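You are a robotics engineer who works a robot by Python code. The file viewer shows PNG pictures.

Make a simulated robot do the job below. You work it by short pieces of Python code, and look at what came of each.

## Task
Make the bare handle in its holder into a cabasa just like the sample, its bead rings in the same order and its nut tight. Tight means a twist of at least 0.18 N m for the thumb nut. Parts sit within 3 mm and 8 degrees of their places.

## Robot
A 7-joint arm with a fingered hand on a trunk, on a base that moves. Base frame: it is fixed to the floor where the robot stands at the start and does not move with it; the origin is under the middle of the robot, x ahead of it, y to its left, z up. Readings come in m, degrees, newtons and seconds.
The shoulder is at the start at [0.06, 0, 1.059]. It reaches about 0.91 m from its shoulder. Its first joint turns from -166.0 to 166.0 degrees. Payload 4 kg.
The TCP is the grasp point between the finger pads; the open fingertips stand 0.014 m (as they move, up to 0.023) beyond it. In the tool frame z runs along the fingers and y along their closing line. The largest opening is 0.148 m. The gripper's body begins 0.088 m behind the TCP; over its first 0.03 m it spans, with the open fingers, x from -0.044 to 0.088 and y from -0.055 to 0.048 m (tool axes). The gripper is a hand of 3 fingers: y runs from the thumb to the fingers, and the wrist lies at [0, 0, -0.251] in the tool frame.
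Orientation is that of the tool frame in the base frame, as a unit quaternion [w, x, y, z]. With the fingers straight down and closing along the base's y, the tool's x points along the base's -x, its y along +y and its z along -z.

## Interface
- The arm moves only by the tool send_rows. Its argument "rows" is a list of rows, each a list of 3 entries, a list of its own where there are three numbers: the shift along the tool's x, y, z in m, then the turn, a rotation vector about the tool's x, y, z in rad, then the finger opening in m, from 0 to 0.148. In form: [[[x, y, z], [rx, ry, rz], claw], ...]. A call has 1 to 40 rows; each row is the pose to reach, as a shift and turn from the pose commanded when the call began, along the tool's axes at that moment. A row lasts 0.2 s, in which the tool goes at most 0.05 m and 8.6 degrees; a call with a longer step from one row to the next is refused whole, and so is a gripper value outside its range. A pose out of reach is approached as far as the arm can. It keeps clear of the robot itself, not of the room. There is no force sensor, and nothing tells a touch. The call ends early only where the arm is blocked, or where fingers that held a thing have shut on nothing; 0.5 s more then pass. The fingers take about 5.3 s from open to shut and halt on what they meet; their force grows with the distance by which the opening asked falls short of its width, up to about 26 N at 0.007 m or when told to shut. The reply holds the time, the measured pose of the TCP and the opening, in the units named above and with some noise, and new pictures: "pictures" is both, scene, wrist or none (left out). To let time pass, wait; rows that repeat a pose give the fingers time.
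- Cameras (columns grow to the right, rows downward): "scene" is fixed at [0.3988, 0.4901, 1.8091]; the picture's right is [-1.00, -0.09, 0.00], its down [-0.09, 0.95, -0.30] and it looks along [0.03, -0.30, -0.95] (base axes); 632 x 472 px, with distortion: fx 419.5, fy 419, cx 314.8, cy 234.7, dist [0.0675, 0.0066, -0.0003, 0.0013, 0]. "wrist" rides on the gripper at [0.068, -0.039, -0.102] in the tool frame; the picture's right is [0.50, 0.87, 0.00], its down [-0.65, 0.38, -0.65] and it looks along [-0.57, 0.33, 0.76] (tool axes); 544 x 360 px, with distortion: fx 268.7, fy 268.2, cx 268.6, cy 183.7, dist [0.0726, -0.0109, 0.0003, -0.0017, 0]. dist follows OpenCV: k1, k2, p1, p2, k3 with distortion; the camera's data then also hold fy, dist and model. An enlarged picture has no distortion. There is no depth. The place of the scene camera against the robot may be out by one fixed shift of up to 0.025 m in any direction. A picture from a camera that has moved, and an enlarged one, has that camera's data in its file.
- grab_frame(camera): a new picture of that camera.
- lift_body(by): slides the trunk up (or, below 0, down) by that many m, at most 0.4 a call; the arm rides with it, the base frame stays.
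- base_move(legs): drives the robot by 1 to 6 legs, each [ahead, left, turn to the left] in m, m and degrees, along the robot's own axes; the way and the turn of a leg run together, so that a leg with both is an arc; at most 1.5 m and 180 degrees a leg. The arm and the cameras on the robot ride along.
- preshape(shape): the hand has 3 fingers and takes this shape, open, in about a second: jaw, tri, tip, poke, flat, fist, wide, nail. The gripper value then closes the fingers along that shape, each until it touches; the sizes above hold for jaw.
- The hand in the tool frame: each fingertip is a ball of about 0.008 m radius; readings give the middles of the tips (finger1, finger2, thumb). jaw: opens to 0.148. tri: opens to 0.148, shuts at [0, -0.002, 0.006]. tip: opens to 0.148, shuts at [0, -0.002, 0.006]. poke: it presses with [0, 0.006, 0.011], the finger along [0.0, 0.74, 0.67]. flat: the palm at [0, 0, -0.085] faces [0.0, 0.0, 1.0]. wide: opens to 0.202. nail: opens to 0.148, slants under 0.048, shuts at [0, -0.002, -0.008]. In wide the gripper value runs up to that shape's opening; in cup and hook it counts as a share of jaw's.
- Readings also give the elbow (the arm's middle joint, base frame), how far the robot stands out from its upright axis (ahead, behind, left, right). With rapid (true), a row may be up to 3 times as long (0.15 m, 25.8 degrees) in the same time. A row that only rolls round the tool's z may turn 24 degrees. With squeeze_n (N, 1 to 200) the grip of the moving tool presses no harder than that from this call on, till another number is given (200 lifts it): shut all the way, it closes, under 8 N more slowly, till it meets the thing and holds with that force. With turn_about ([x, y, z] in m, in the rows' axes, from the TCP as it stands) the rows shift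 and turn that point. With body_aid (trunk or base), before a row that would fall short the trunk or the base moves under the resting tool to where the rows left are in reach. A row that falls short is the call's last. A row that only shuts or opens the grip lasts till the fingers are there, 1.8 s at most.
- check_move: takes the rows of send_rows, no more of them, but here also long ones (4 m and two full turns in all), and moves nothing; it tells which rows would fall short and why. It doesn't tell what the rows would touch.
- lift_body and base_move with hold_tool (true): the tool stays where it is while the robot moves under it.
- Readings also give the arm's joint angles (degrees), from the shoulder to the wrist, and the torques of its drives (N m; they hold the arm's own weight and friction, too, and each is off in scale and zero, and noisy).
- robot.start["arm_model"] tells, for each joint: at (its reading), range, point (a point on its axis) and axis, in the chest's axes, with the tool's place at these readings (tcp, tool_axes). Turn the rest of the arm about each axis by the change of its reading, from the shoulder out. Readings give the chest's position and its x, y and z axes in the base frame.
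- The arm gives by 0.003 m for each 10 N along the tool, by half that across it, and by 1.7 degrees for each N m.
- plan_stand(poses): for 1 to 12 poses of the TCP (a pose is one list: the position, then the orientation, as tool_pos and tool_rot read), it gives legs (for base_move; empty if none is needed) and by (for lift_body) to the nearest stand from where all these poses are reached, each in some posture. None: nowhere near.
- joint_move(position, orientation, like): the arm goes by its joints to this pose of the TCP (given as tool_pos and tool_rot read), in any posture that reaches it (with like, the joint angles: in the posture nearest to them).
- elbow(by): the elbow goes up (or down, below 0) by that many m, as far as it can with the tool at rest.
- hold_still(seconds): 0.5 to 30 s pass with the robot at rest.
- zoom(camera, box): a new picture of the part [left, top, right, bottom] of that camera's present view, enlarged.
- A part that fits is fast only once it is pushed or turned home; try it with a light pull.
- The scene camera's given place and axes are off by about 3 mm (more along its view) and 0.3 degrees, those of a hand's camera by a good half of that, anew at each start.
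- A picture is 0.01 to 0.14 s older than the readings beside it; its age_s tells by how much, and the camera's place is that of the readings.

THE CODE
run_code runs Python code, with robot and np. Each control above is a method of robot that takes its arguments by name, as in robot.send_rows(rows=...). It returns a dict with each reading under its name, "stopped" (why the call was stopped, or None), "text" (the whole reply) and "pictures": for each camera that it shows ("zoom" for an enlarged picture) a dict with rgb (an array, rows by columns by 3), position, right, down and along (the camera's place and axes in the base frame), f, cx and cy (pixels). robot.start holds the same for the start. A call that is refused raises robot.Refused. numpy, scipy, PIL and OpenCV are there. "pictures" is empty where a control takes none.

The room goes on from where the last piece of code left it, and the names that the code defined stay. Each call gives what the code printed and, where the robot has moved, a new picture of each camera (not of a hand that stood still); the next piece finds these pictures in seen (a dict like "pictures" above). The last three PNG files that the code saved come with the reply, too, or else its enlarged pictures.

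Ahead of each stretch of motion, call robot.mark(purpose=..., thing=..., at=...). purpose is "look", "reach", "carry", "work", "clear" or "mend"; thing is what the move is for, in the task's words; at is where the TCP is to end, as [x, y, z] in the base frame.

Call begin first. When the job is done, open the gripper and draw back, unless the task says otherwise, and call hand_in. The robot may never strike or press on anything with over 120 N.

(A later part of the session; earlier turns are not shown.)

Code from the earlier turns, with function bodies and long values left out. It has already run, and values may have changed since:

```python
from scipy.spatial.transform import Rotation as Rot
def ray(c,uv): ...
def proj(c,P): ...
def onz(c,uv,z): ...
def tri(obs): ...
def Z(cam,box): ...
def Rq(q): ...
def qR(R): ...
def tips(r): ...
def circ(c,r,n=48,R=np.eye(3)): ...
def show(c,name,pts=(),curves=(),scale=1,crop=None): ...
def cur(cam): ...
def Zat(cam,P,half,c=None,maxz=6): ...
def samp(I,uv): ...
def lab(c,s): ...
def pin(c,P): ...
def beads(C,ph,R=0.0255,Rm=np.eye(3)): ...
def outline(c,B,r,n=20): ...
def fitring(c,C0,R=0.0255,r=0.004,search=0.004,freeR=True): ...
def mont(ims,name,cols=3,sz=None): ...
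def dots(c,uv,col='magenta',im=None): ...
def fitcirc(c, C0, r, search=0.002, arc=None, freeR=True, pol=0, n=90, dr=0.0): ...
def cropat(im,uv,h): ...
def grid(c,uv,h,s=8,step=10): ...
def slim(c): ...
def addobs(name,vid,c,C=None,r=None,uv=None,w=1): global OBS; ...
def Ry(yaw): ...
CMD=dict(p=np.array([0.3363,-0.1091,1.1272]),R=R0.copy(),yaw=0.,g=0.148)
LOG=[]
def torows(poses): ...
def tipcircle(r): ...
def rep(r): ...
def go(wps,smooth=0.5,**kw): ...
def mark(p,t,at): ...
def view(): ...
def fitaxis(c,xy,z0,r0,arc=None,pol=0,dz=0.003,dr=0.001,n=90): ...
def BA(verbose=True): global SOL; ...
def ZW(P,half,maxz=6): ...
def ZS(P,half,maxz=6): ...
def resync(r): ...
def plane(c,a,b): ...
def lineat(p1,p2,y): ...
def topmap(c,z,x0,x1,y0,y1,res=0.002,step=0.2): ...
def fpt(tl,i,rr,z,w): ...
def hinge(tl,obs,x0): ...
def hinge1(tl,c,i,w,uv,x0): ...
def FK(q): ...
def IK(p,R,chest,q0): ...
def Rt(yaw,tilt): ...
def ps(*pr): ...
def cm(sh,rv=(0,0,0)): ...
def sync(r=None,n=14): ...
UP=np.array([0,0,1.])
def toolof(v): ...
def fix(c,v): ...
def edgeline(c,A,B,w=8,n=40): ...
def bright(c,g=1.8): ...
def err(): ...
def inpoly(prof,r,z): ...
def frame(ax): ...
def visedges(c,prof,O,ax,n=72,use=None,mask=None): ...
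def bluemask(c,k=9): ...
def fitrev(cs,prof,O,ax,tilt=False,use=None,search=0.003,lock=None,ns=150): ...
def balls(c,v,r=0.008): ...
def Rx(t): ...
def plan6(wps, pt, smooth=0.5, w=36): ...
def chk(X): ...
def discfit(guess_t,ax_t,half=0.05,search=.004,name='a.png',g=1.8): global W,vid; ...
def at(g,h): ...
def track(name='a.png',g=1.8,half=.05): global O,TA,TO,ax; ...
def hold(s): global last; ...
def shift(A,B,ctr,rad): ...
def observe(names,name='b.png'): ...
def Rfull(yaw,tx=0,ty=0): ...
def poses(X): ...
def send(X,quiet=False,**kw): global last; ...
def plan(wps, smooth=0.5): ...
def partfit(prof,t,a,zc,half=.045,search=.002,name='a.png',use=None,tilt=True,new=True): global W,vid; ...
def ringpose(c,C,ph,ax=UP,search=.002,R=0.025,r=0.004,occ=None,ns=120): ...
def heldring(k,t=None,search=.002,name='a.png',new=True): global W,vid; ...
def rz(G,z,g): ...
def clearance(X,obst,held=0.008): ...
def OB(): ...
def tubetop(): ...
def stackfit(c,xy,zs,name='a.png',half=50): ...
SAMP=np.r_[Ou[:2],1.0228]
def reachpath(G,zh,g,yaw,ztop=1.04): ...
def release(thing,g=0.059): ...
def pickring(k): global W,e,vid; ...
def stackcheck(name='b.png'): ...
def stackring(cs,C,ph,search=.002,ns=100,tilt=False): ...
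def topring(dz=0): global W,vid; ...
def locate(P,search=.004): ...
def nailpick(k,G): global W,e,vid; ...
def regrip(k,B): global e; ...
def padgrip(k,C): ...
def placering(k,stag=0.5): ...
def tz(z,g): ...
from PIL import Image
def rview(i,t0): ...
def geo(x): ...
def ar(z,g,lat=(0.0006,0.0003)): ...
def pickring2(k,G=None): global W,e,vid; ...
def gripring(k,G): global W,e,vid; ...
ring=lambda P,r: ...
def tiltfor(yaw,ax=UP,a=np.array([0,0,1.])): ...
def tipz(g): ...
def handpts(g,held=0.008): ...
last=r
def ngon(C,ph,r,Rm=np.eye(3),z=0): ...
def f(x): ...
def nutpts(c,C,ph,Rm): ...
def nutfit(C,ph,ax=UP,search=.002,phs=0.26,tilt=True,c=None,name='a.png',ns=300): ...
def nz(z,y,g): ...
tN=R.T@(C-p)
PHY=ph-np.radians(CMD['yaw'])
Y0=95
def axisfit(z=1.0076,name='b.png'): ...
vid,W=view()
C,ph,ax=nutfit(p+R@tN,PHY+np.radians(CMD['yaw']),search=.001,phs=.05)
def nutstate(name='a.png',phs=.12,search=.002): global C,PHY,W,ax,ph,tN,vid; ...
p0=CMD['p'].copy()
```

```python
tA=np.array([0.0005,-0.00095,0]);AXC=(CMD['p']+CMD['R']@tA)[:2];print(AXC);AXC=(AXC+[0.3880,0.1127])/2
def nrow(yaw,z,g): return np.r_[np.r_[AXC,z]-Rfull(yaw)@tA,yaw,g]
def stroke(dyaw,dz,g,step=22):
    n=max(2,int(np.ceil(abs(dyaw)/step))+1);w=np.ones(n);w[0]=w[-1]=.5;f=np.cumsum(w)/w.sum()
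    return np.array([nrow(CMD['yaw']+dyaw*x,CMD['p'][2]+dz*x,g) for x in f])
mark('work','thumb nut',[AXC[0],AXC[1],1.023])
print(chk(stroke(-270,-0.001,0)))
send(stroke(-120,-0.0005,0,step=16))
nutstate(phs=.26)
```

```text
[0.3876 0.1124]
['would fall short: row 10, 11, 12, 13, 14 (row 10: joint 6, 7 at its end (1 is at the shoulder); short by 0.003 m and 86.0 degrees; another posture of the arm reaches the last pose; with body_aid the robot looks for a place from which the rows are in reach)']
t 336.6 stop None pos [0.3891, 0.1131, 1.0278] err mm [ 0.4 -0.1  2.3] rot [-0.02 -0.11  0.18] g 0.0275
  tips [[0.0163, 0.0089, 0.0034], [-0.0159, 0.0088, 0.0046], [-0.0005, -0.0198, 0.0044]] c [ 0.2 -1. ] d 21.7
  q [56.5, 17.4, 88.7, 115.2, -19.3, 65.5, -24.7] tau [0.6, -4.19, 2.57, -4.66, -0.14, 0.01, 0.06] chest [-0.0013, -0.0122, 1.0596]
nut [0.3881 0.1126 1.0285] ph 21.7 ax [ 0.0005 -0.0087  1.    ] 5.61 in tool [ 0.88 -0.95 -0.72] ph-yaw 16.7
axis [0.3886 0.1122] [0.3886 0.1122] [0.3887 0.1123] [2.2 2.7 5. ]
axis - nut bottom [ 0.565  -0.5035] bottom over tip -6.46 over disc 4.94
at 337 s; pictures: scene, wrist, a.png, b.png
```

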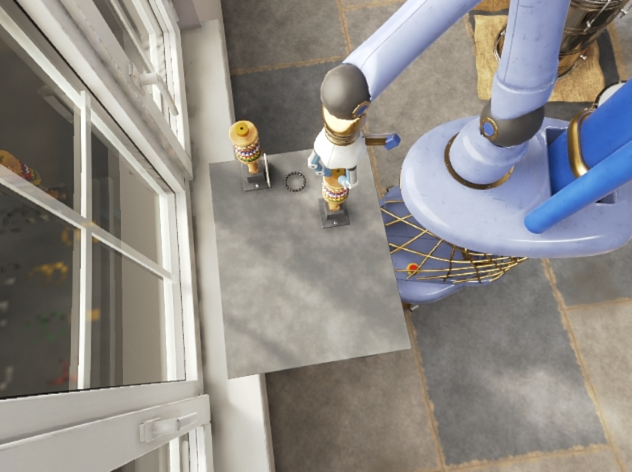

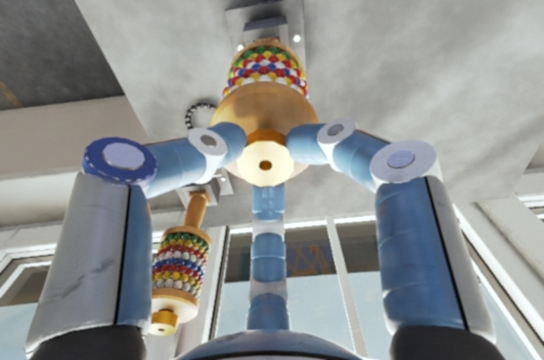

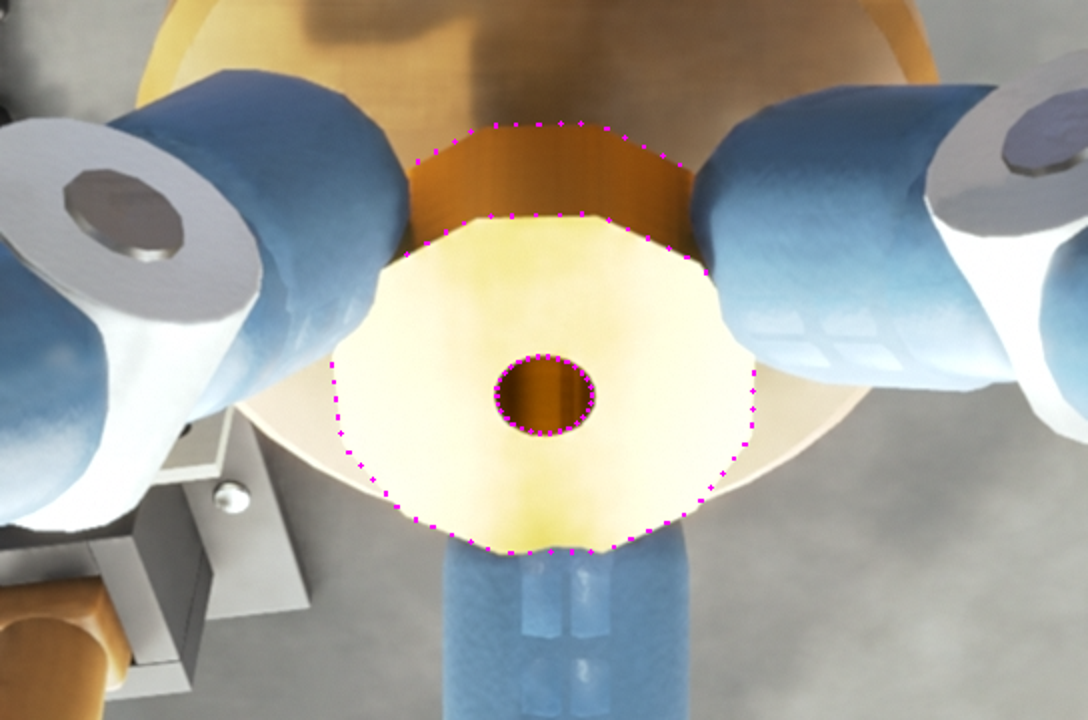

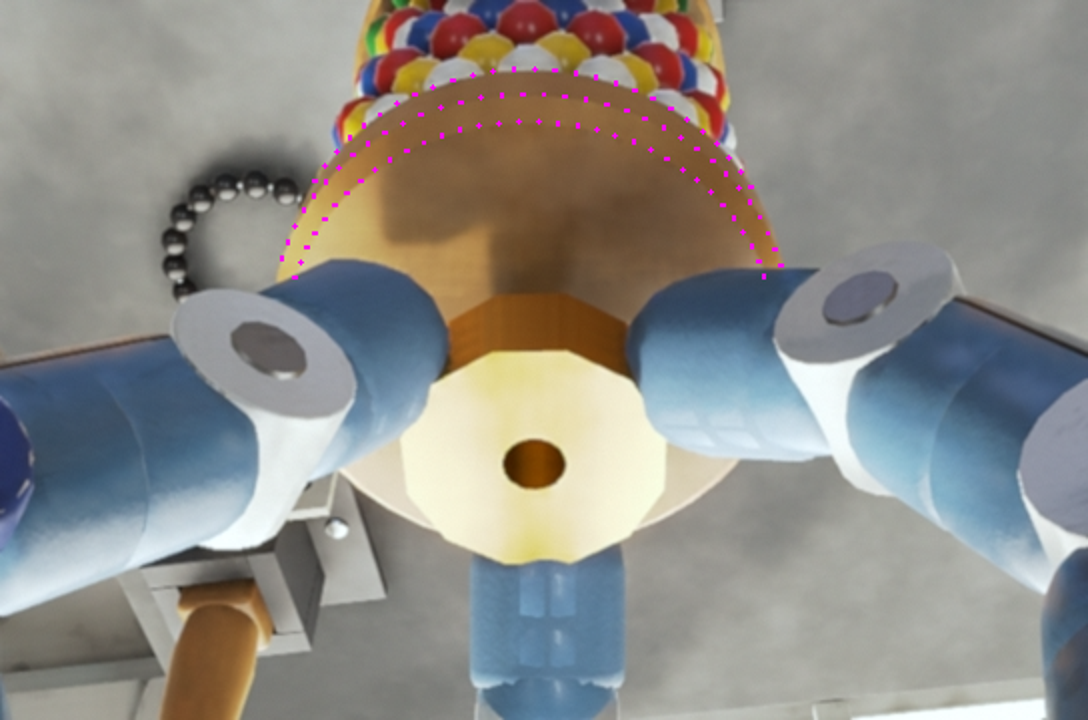

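```python
c=ZW(np.r_[SAMP[:2],0.975],0.06);Image.fromarray(np.ascontiguousarray(bright(c,1.4)['rgb'][::-1,::-1])).resize((1088,720),Image.LANCZOS).save('c.png')
def torows(poses):
    out=[];prev=np.zeros(3)
    for p,R,g in poses:
        v=Rot.from_matrix(CMD['R'].T@R).as_rotvec();n=np.linalg.norm(v)
        if n>1e-6: v=min((v*(1+k*2*np.pi/n) for k in (-1,0,1)),key=lambda w:np.linalg.norm(w-prev))
        prev=v;out.append([(CMD['R'].T@(np.array(p)-CMD['p'])).tolist(),np.where(abs(v)<1e-9,0,v).tolist(),float(g)])
    return out
GAP=[]
def nutgap(phs=.26,name='a.png',search=.0015):
    global vid,W,C,ph,ax,tN,PHY
    vid,W=view();p,R=toolof(vid);C,ph,ax=nutfit(p+R@tN,PHY+np.radians(CMD['yaw']),search=search,phs=phs,name=name,tilt=False);tN=R.T@(C-p);PHY=ph-np.radians(CMD['yaw'])
    a=np.r_[axisfit(),1.0076];cp=fix(W,vid)['position'];d=a-cp;s=((C-cp)[:2]@d[:2])/(d[:2]@d[:2]);P=cp+s*d
    g=C[2]-0.016-P[2];GAP.append((last['time'],CMD['yaw'],g));print('GAP mm',round(g*1e3,2),'side offset',np.round((P-C)[:2]*1e3,2),'disc z',round(P[2],4));return g
nutgap(name=None)
X=stroke(-180,-0.0005,0);ck=chk(X);print(ck);assert ck==['every row is in reach']
send(X);nutgap()
```

```text
nut [0.3881 0.1126 1.0285] ph 22.3 ax [0. 0. 1.] 5.62 in tool [ 0.85 -0.93 -0.66] ph-yaw 17.3
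axis [0.3863 0.1108] [0.3863 0.112 ] [0.3861 0.1108] [2.1 3.8 3.7]
GAP mm 8.02 side offset [ 0.09 -1.62] disc z 1.0045
['every row is in reach']
t 339.0 stop None pos [0.3872, 0.1113, 1.0262] err mm [ 0.2 -0.6  1.2] rot [ 0.14  0.09 -0.07] g 0.0276
  tips [[0.0163, 0.0089, 0.0034], [-0.0159, 0.0088, 0.0046], [-0.0004, -0.0203, 0.0053]] c [ 0.2 -1.3] d 22.0
  q [32.6, 3.3, 54.9, 115.5, -2.8, 62.6, 138.7] tau [-0.07, -4.12, 0.86, -5.46, -0.2, 0.05, 0.07] chest [-0.0019, -0.0126, 1.0578]
nut [0.3882 0.1121 1.0265] ph 20.9 ax [0. 0. 1.] 4.45 in tool [ 0.66 -1.16 -0.36] ph-yaw 15.9
axis [0.3882 0.1116] [0.3884 0.1116] [0.3883 0.1116] [3.5 2.2 3.7]
GAP mm 2.95 side offset [ 0.03 -0.46] disc z 1.0075
at 339 s; pictures: scene, wrist, c.png, a.png, b.png
```

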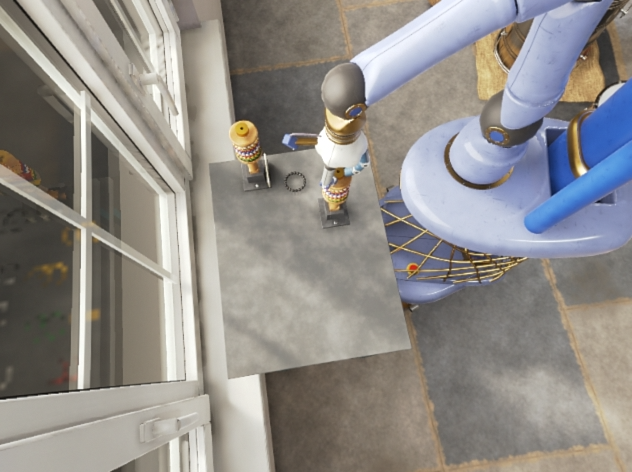

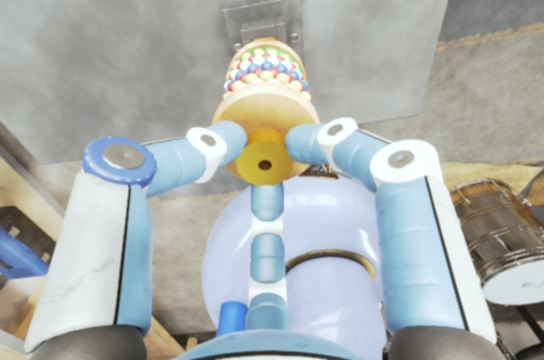

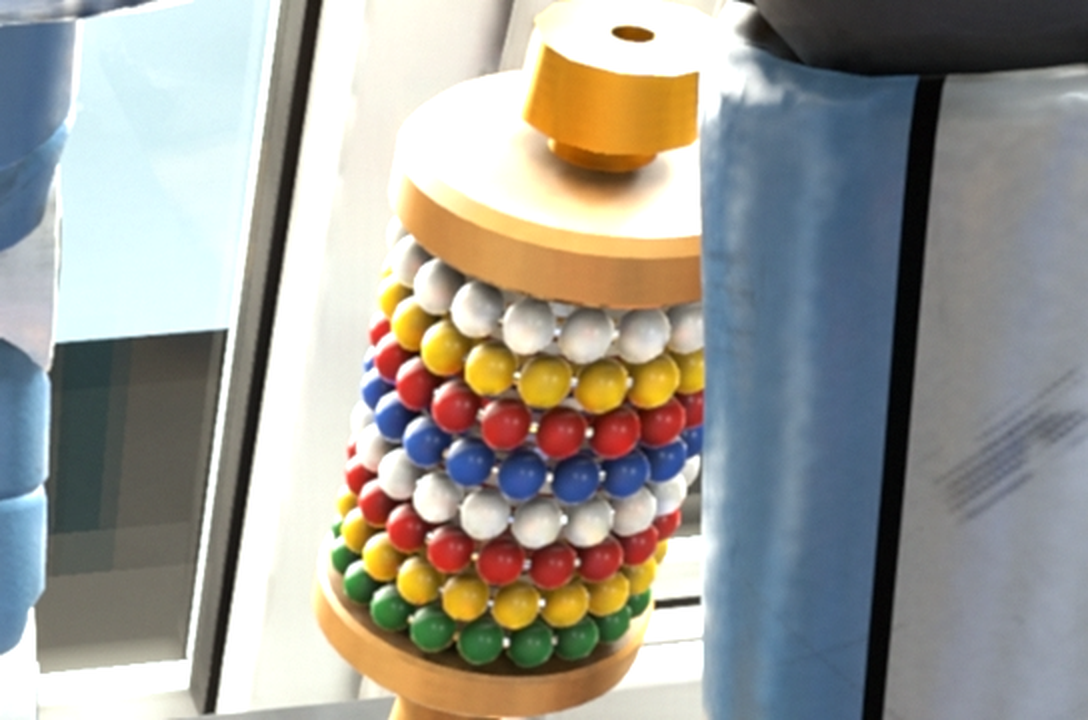

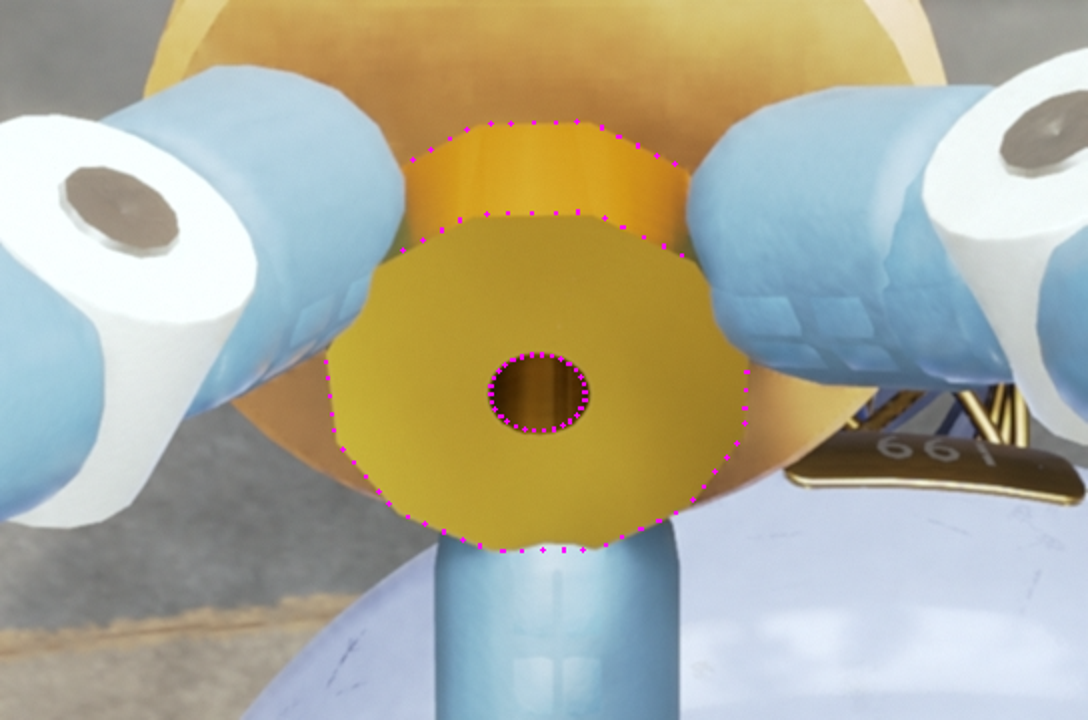

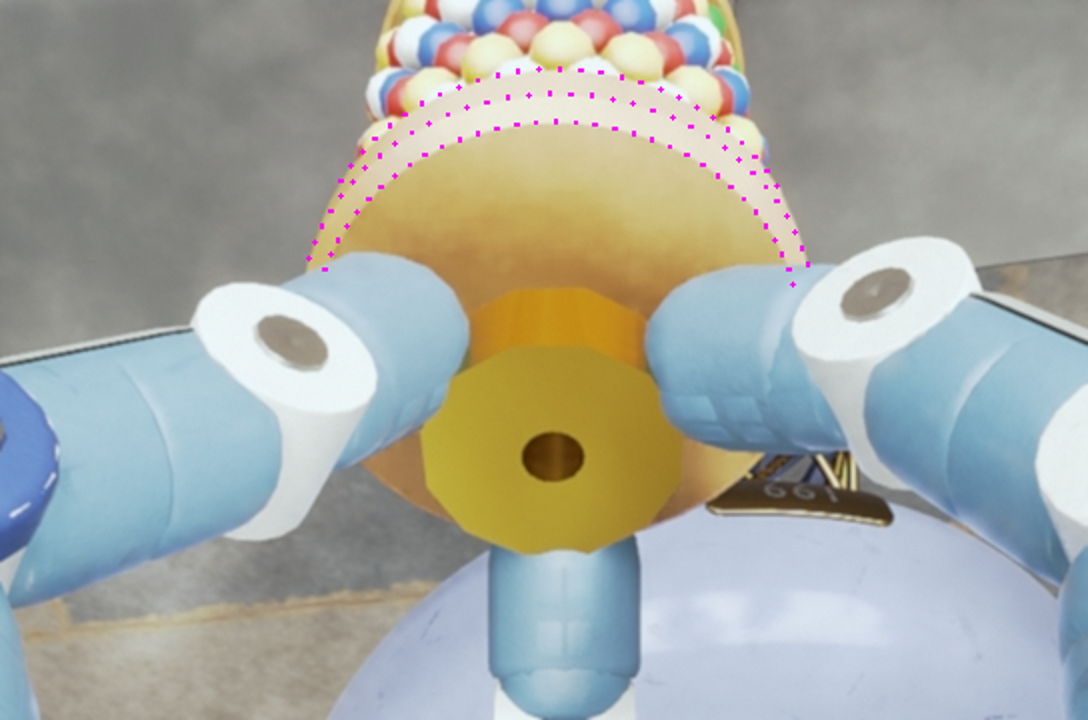

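```python
def rewind(dyaw,z,sq=10):
    y=CMD['yaw'];X=[nrow(y,CMD['p'][2],0.037)]+list(stroke(dyaw,z-CMD['p'][2],0.037,step=23))
    X+=[nrow(y+dyaw,z,0.033),nrow(y+dyaw,z,0),nrow(y+dyaw,z,0)];X=np.array(X);X[0,:3]=CMD['p'];ck=chk(X);assert ck==['every row is in reach'],ck
    send(X,squeeze_n=sq)
AXC=np.array([0.3879,0.1124])
rewind(270,1.0264);g1=nutgap()
assert g1>0.0018
send(stroke(-270,-0.0013,0));g2=nutgap()
```

```text
t 344.9 stop None pos [0.3866, 0.1136, 1.0252] err mm [-0.7  0.3 -1.2] rot [-0.04 -0.16 -0.07] g 0.0268
  tips [[0.0165, 0.0089, 0.0051], [-0.0159, 0.0088, 0.0046], [0.0003, -0.0206, 0.0053]] c [ 0.3 -1.4] d 22.4
  q [52.3, 41.4, 101.4, 115.5, -41.5, 78.0, -91.9] tau [0.09, -7.75, 5.61, -4.74, -0.18, -0.01, 0.03] chest [-0.0017, -0.0126, 1.0582]
nut [0.3869 0.113  1.0268] ph 20.4 ax [0. 0. 1.] 4.62 in tool [ 0.63 -0.29 -1.51] ph-yaw 15.4
axis [0.3868 0.1126] [0.3869 0.1125] [0.3869 0.1126] [3.  3.5 4.2]
GAP mm 3.75 side offset [0. 0.] disc z 1.007
t 348.1 stop None pos [0.3875, 0.1126, 1.0243] err mm [ 0.5  0.8 -0.8] rot [ 0.14  0.09 -0.07] g 0.0265
  tips [[0.0165, 0.0089, 0.0051], [-0.0162, 0.0094, 0.0057], [0.0003, -0.0206, 0.0053]] c [-0.  -1.2] d 22.7
  q [31.5, 3.4, 53.8, 115.8, -2.8, 62.3, 138.7] tau [0.3, -5.27, 0.98, -5.45, -0.15, -0.03, 0.03] chest [-0.0017, -0.0126, 1.0583]
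nut [0.3881 0.1121 1.0259] ph 21.5 ax [0. 0. 1.] 4.5 in tool [ 0.65 -0.22 -1.41] ph-yaw 16.5
axis [0.3881 0.1117] [0.3883 0.1117] [0.3883 0.1117] [3.5 2.1 3.7]
GAP mm 2.38 side offset [ 0.04 -0.45] disc z 1.0075
at 348 s; pictures: scene, wrist, a.png, b.png
```

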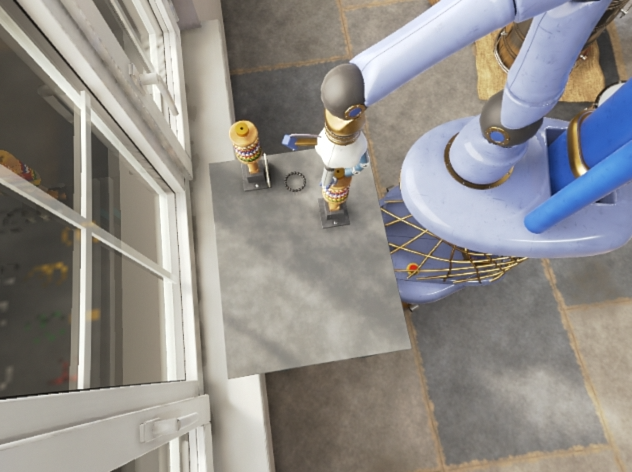

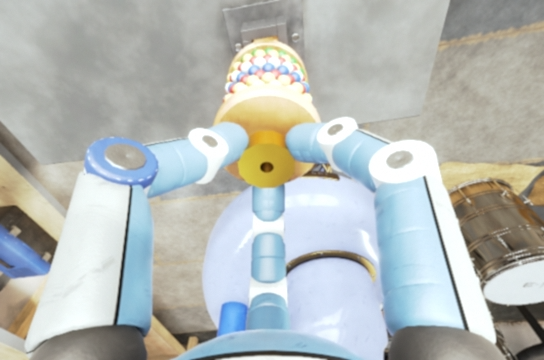

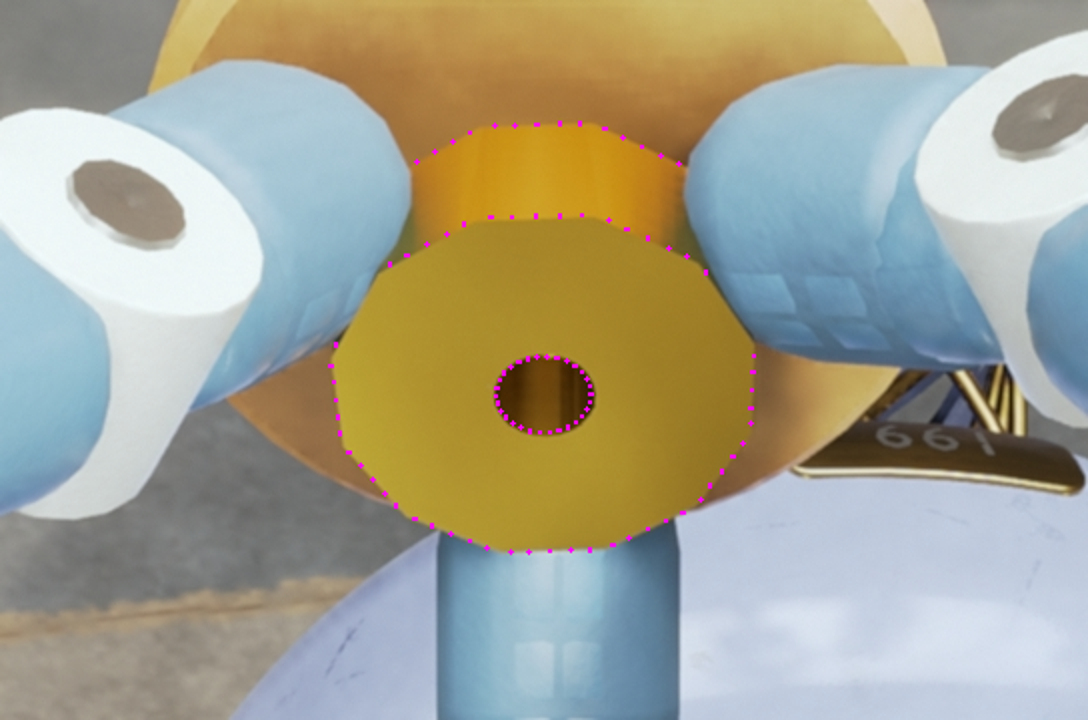

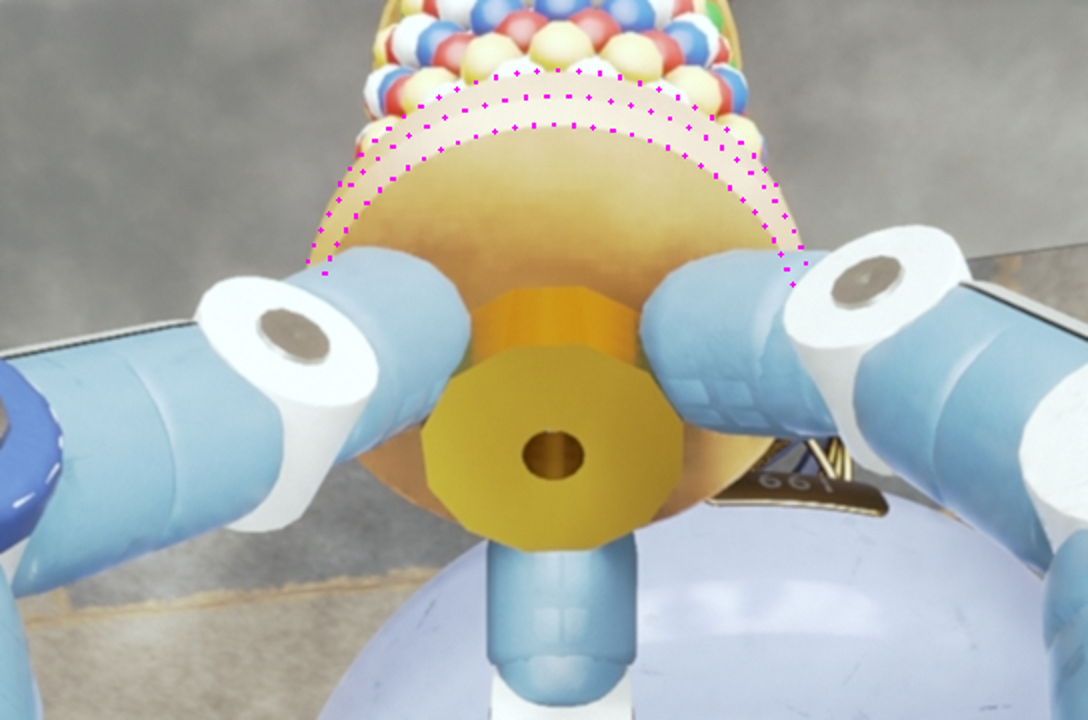

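```python
for z in (1.0264,1.0256):
    rewind(300,z);g1=nutgap()
    if g1<0.0013: break
    send(stroke(-300,-0.0011,0));g2=nutgap()
    if last['joint torques'][6]>0.14: break
```

```text
t 354.0 stop None pos [0.3862, 0.1134, 1.0259] err mm [-0.7  0.6 -0.5] rot [-0.08 -0.08 -0.06] g 0.0229
  tips [[0.0165, 0.0089, 0.0051], [-0.0171, 0.0101, 0.0058], [-0.0001, -0.0182, 0.0063]] c [-0.6  0.7] d 21.9
  q [50.3, 48.2, 104.5, 115.6, -46.6, 83.1, -116.7] tau [0.1, -8.98, 6.58, -4.88, -0.06, 0.04, -0.02] chest [-0.0016, -0.0126, 1.0581]
nut [0.3856 0.1137 1.0267] ph 21.1 ax [0. 0. 1.] 4.78 in tool [-0.45  0.76 -0.72] ph-yaw 16.1
axis [0.3854 0.1135] [0.3856 0.1135] [0.3856 0.1134] [3.4 2.6 3.8]
GAP mm 3.43 side offset [-0.16 -0.11] disc z 1.0073
t 357.5 stop None pos [0.387, 0.1101, 1.0252] err mm [-0.  -1.7 -0.1] rot [ 0.09 -0.14 -0.07] g 0.0235
  tips [[0.0165, 0.0089, 0.0051], [-0.0171, 0.0101, 0.0058], [-0.0001, -0.0182, 0.0063]] c [-0.6  0.7] d 21.9
  q [31.8, 3.3, 54.1, 115.7, -3.0, 62.3, 138.9] tau [-0.31, -5.09, 1.1, -6.23, -0.13, 0.05, 0.06] chest [-0.0016, -0.0125, 1.0575]
nut [0.3864 0.1101 1.0258] ph 22.6 ax [0. 0. 1.] 4.44 in tool [-0.41  0.56 -0.78] ph-yaw 17.6
axis [0.3861 0.1097] [0.3862 0.1101] [0.3863 0.1099] [3.6 1.9 3.3]
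GAP mm 1.91 side offset [ 0.02 -0.26] disc z 1.0079
t 363.6 stop None pos [0.3871, 0.1101, 1.0249] err mm [ 0.2 -2.7 -0.7] rot [ 0.25 -0.07  0.03] g 0.0254
  tips [[0.0139, 0.0085, 0.0043], [-0.0185, 0.0107, 0.0063], [-0.0001, -0.0204, 0.0053]] c [-3.  -1.1] d 23.0
  q [51.1, 47.4, 104.1, 115.9, -46.0, 82.0, -117.7] tau [0.27, -8.59, 6.35, -4.75, -0.1, -0.04, 0.01] chest [-0.0019, -0.0129, 1.0594]
nut [0.3875 0.1126 1.0258] ph 22.3 ax [0. 0. 1.] 4.69 in tool [-1.99 -0.46 -1.03] ph-yaw 17.3
axis [0.3872 0.1123] [0.3875 0.1122] [0.3874 0.1123] [3.3 2.5 3.7]
GAP mm 2.5 side offset [-0.18 -0.12] disc z 1.0073
t 367.5 stop None pos [0.3874, 0.1115, 1.0237] err mm [ 0.4 -0.3 -0.8] rot [ 0.16  0.2  -0.07] g 0.0254
  tips [[0.0155, 0.009, 0.0049], [-0.019, 0.0117, 0.0052], [-0.0001, -0.0204, 0.0053]] c [-2.6 -0.2] d 24.6
  q [31.0, 3.6, 53.4, 115.8, -3.0, 62.1, 138.8] tau [0.08, -5.98, 1.25, -6.77, -0.02, 0.01, 0.02] chest [-0.0019, -0.0128, 1.059]
nut [0.3854 0.1126 1.0247] ph 22.1 ax [0. 0. 1.] 4.75 in tool [-2.1  -0.16 -0.79] ph-yaw 17.1
axis [0.391  0.1124] [0.39   0.1109] [0.391  0.1128] [3.5 2.8 3.7]
GAP mm 9.84 side offset [ 0.03 -0.5 ] disc z 0.9988
at 368 s; pictures: scene, wrist, a.png, b.png
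```

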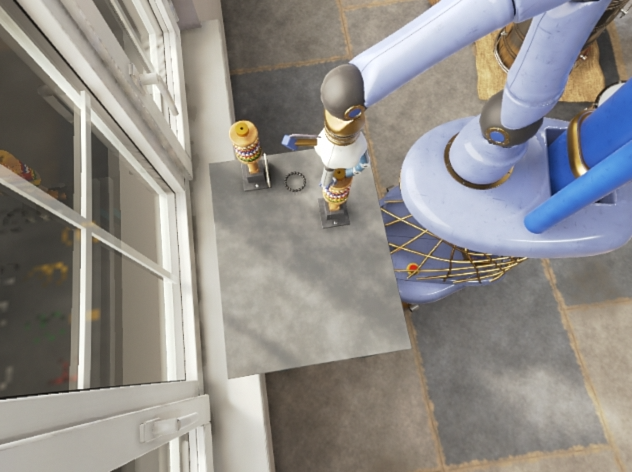

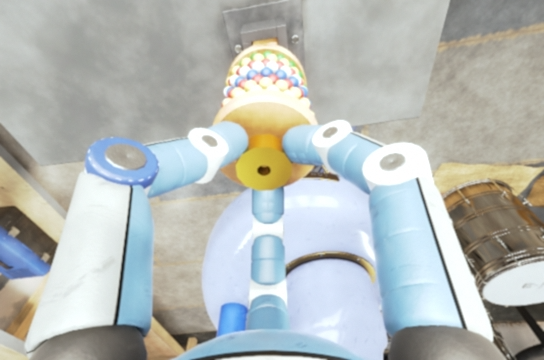

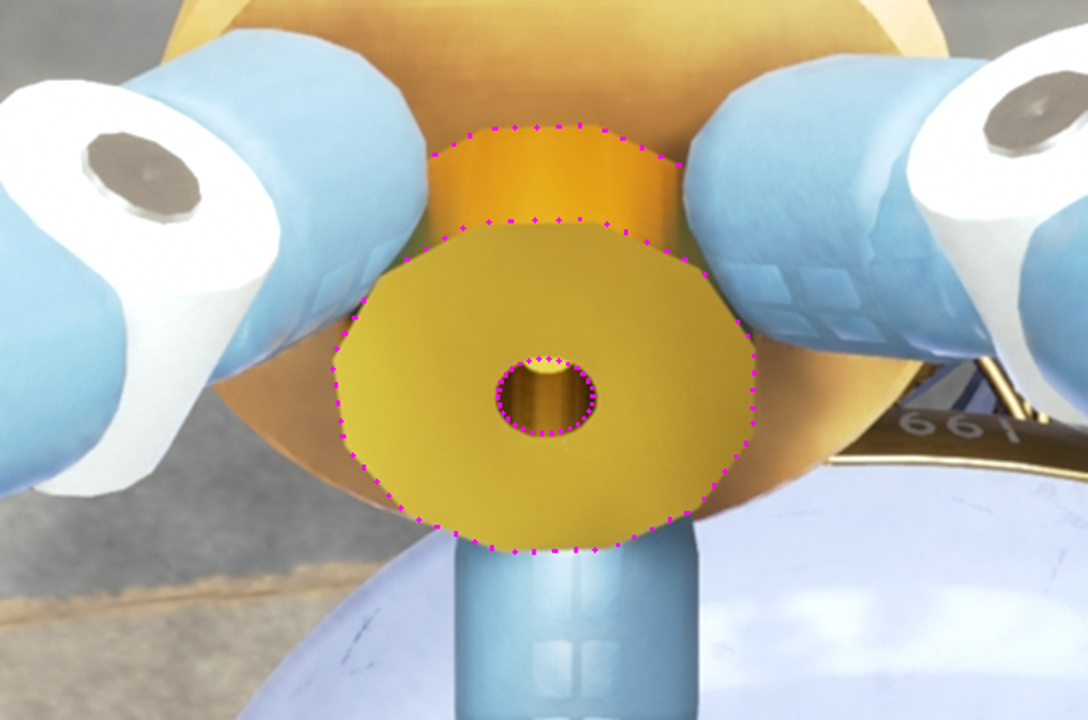

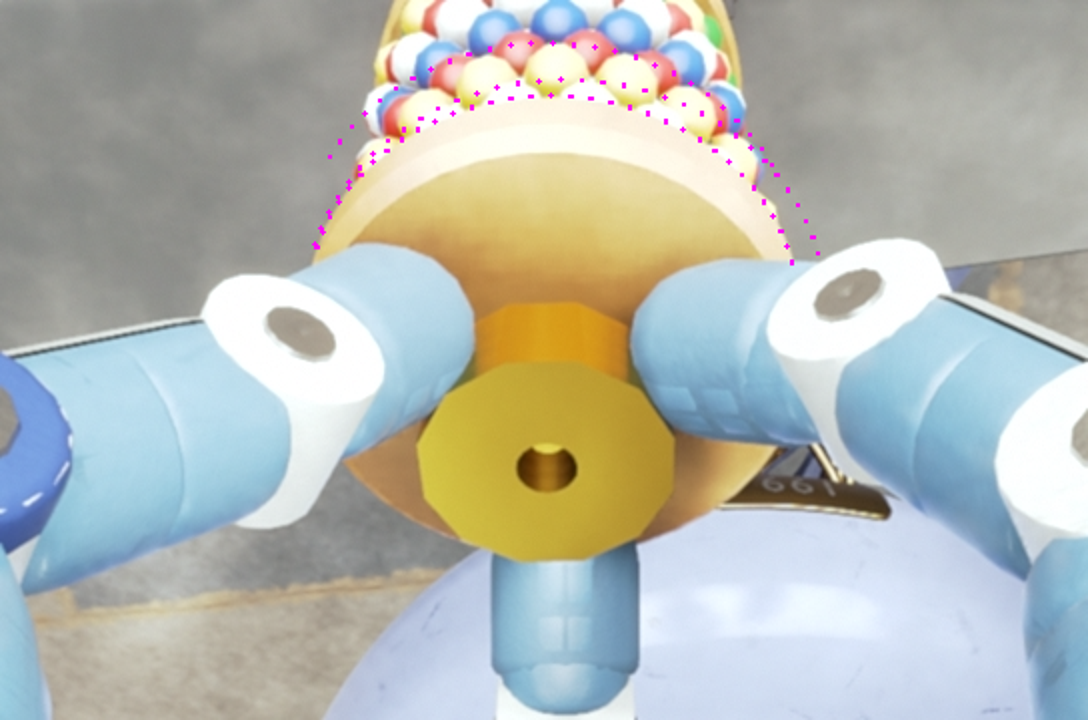

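```python
def axisfit(z=1.0076,name='b.png'):
    P=np.array([C[0],C[1],z]);c=ZW(P,0.042)
    C1,r1,s1,e1=fitcirc(c,P,0.028,0.001,arc=(0,68),freeR=False);C2,r2,s2,e2=fitcirc(c,C1-0.002*UP,0.030,0.0005,arc=(0,68),freeR=False);C3,r3,s3,e3=fitcirc(c,C1-0.009*UP,0.030,0.0005,arc=(0,55),freeR=False)
    print('axis',C1[:2],C2[:2],C3[:2],np.round([s1,s2,s3],1))
    if name: dots(c,np.r_[e1,e2,e3]).resize((1088,720)).save(name)
    return np.median([C1,C2,C3],0)[:2]
g0=nutgap();assert 0.0006<g0<0.002
AXC=np.array([0.3880,0.1127]);tA=np.array([0.0002,-0.0003,0])
rewind(270,1.0250);g1=nutgap()
tA=np.r_[0.8*tN[:2],0]
send(stroke(-270,-0.0009,0));g2=nutgap()
```

```text
nut [0.3854 0.1126 1.0246] ph 21.6 ax [0. 0. 1.] 4.59 in tool [-2.1  -0.16 -0.76] ph-yaw 16.6
axis [0.3853 0.112 ] [0.3854 0.1125] [0.3856 0.1121] [3.2 1.7 3.6]
GAP mm 0.87 side offset [ 0.03 -0.48] disc z 1.0077
t 373.1 stop None pos [0.3886, 0.1133, 1.0247] err mm [ 0.8  0.3 -0.3] rot [ 0.    0.   -0.16] g 0.0227
  tips [[0.0153, 0.0089, 0.0063], [-0.0153, 0.0106, 0.0059], [0.0, -0.0198, 0.0058]] c [-0.6 -1.1] d 21.5
  q [53.4, 37.5, 99.4, 115.6, -38.4, 75.3, -95.1] tau [-0.35, -7.77, 5.11, -5.64, -0.04, 0.12, -0.02] chest [-0.0019, -0.0129, 1.0594]
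nut [0.3882 0.1127 1.0247] ph 21.9 ax [0. 0. 1.] 4.46 in tool [0.48 0.03 0.05] ph-yaw 16.9
axis [0.3882 0.1125] [0.3883 0.1124] [0.3884 0.1124] [2.9 3.3 4.1]
GAP mm 1.61 side offset [0.03 0.  ] disc z 1.0071
t 376.5 stop None pos [0.3881, 0.112, 1.0245] err mm [ 0.4 -0.9  0.4] rot [ 0.09 -0.14  0.04] g 0.0227
  tips [[0.0153, 0.0089, 0.0063], [-0.017, 0.009, 0.0058], [0.0, -0.0198, 0.0058]] c [-0.9 -0.9] d 21.8
  q [30.9, 3.3, 53.2, 115.8, -2.8, 62.0, 138.6] tau [-0.25, -5.85, 1.15, -6.92, -0.05, 0.06, 0.06] chest [-0.0021, -0.0134, 1.0588]
nut [0.3882 0.1123 1.0242] ph 22.8 ax [0. 0. 1.] 4.28 in tool [ 0.33 -0.12  0.27] ph-yaw 17.8
axis [0.3879 0.1117] [0.388  0.1119] [0.3879 0.1117] [3.4 2.  3.7]
GAP mm 0.06 side offset [ 0.04 -0.49] disc z 1.0081
at 376 s; pictures: scene, wrist, a.png, b.png
```

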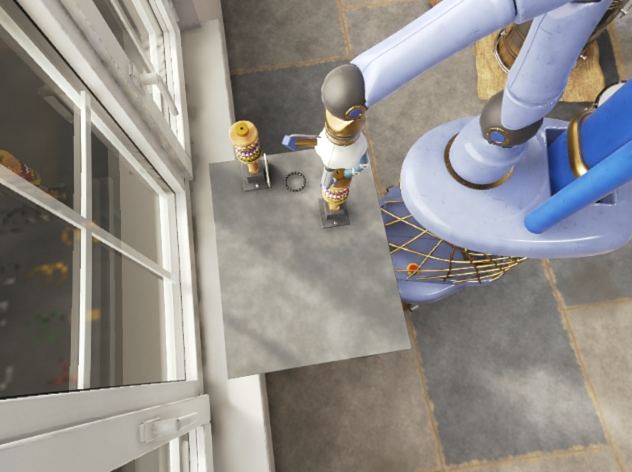

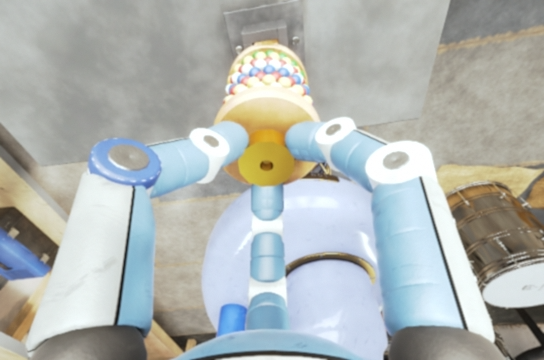

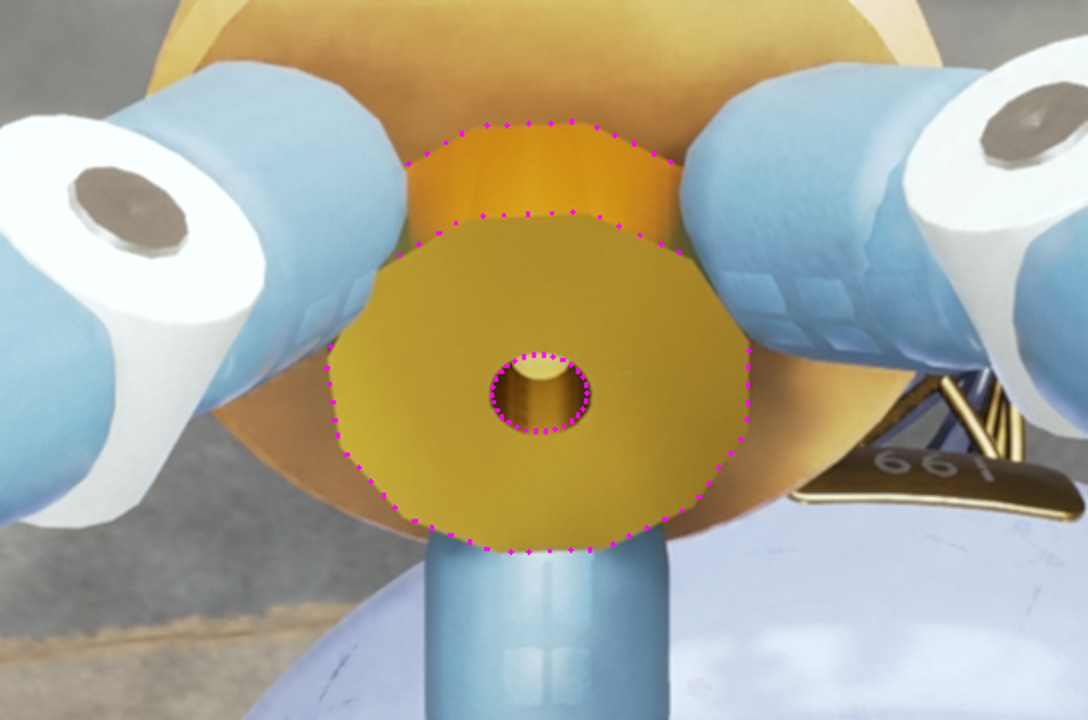

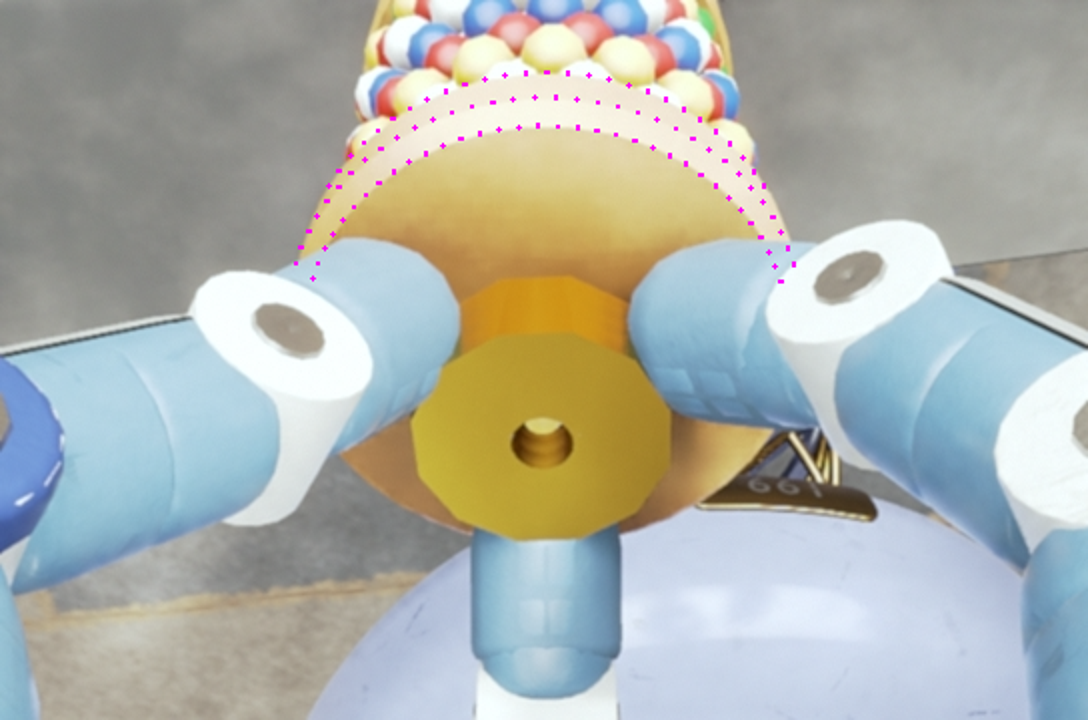

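```python
tA=np.array([0.0002,-0.0003,0])
rewind(270,1.0243,sq=12);g1=nutgap()
tA=np.r_[0.8*tN[:2],0]
for i in range(7):
    send(stroke(-38,-0.0001,0,step=20),quiet=True);print(i,CMD['yaw'],'tau7',last['joint torques'][6],'q7',last['joint angles'][6]);g2=nutgap()
    lag=(np.degrees(PHY)-17.3+15)%30-15
    if last['joint torques'][6]>0.13 or abs(lag)>3.5: break
```

```text
t 382.0 stop None pos [0.3865, 0.1124, 1.0256] err mm [-1.3 -0.6  1.3] rot [ 0.22 -0.13 -0.  ] g 0.0223
  tips [[0.0153, 0.0089, 0.0063], [-0.0174, 0.0109, 0.0062], [0.0003, -0.0191, 0.0062]] c [-1.7 -0. ] d 22.3
  q [53.9, 37.5, 99.7, 115.9, -38.3, 75.0, -95.4] tau [0.31, -7.27, 5.6, -5.38, -0.07, -0.01, 0.04] chest [-0.0022, -0.0134, 1.0592]
nut [0.3863 0.1133 1.0245] ph 22.3 ax [0. 0. 1.] 4.28 in tool [-0.68  0.78  0.74] ph-yaw 17.3
axis [0.3862 0.1132] [0.3864 0.113 ] [0.3862 0.1131] [2.7 3.2 4.1]
GAP mm 1.21 side offset [-0.08 -0.01] disc z 1.0073
0 27.0 tau7 0.11 q7 -67.3
nut [0.3878 0.1136 1.0237] ph 16.7 ax [0. 0. 1.] 5.66 in tool [-0.27  0.95 -0.47] ph-yaw 19.7
axis [0.3878 0.1132] [0.3879 0.1131] [0.3878 0.1133] [3.  3.5 4.5]
GAP mm 0.51 side offset [ 0.17 -0.11] disc z 1.0072
1 -11.0 tau7 0.12 q7 -40.2
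nut [0.3875 0.1122 1.024 ] ph 12.2 ax [0. 0. 1.] 5.31 in tool [-0.02  1.14 -0.46] ph-yaw 23.2
axis [0.3877 0.1117] [0.3876 0.1117] [0.3877 0.1118] [2.3 3.1 5.1]
GAP mm 0.34 side offset [ 0.17 -0.49] disc z 1.0077
at 385 s; pictures: scene, wrist, a.png, b.png
```

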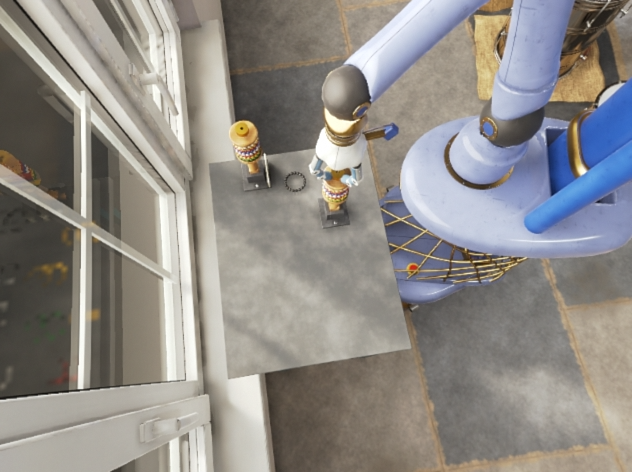

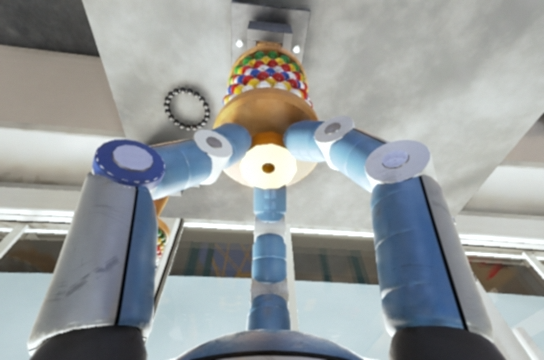

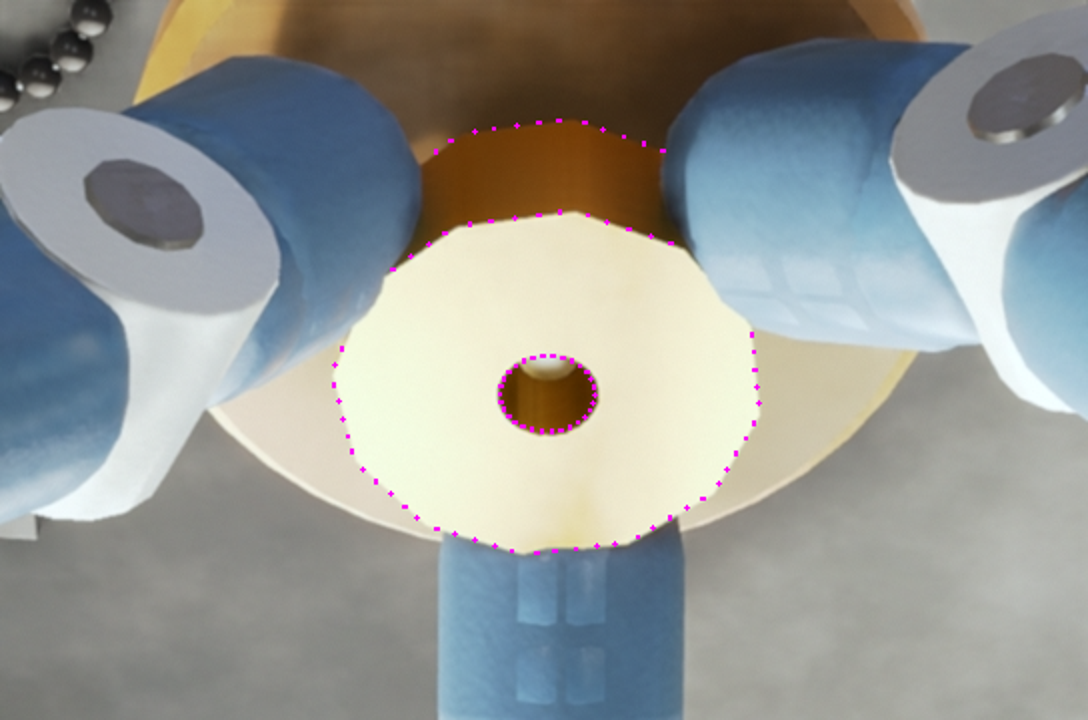

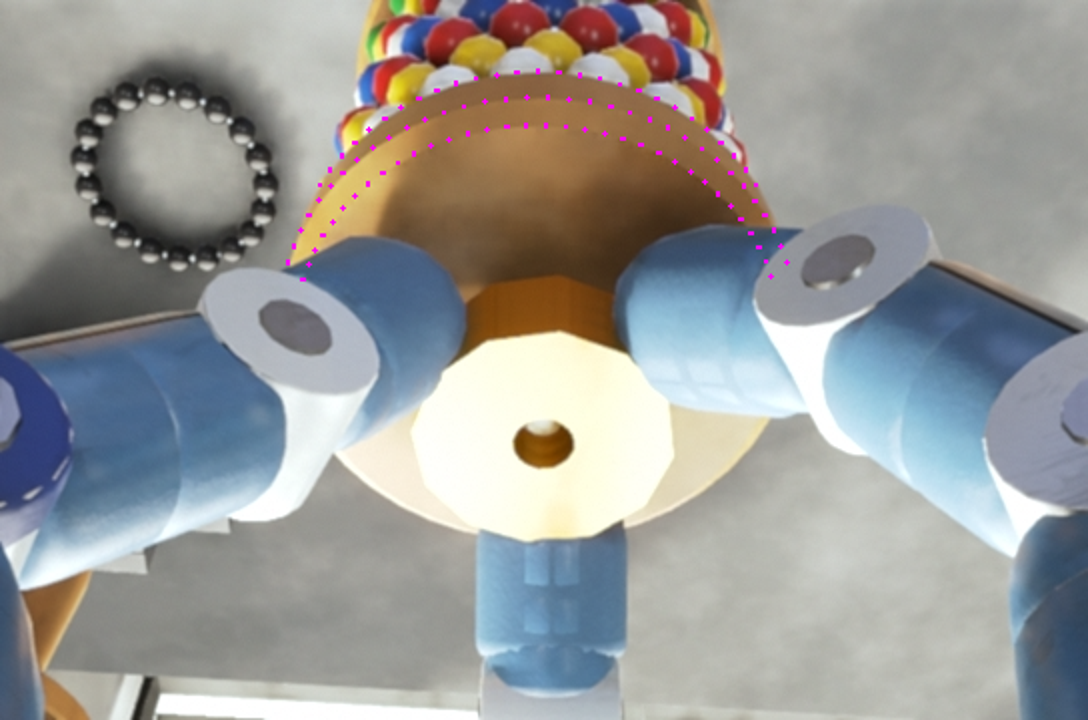

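```python
tA=np.r_[0.7*tN[:2],0]
free=[r['joint torques'][6] for c_,r in LOG if 'joint torques' in r and 230<r['time']<334];print('free tau7',np.mean(free),np.std(free))
for i in range(3):
    send(stroke(-20,-0.00003,0,step=12),quiet=True,squeeze_n=20);print(i,CMD['yaw'],'tau7',last['joint torques'][6],'q7',last['joint angles'][6],last['fingertips']);g2=nutgap()
    if last['joint torques'][6]>0.28: break
```

```text
free tau7 0.0198 0.030032648900821256
0 -31.0 tau7 0.21 q7 -26.1 [[0.0151, 0.0081, 0.0045], [-0.0154, 0.0106, 0.0051], [-0.0001, -0.0184, 0.0054]]
nut [0.3874 0.1131 1.0246] ph 22.5 ax [0. 0. 1.] 5.13 in tool [ 0.08  1.51 -0.25] ph-yaw 23.5
axis [0.3878 0.1126] [0.3878 0.1126] [0.3878 0.1127] [2.2 2.4 5. ]
GAP mm 0.43 side offset [-0.01 -0.52] disc z 1.0082
1 -51.0 tau7 0.21 q7 -9.7 [[0.0157, 0.0043, 0.0054], [-0.0151, 0.0134, 0.0052], [-0.0001, -0.0184, 0.0054]]
nut [0.3891 0.1117 1.0237] ph 17.8 ax [0. 0. 1.] 4.88 in tool [-1.66  1.21 -0.16] ph-yaw 8.8
axis [0.3891 0.1112] [0.3891 0.1114] [0.3891 0.1113] [2.6 2.3 5.1]
GAP mm -0.06 side offset [-0.14 -0.36] disc z 1.0078
2 -71.0 tau7 0.34 q7 8.5 [[0.0144, 0.0064, 0.0036], [-0.0183, 0.0122, 0.0058], [-0.0001, -0.0184, 0.0054]]
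nut [0.3896 0.1095 1.0236] ph 25.7 ax [0. 0. 1.] 4.61 in tool [-3.59  0.99  0.47] ph-yaw 6.7
axis [0.3895 0.109 ] [0.3894 0.1091] [0.3895 0.1092] [2.8 2.6 5.1]
GAP mm -0.17 side offset [-0.25 -0.28] disc z 1.0078
at 388 s; pictures: scene, wrist, a.png, b.png
```

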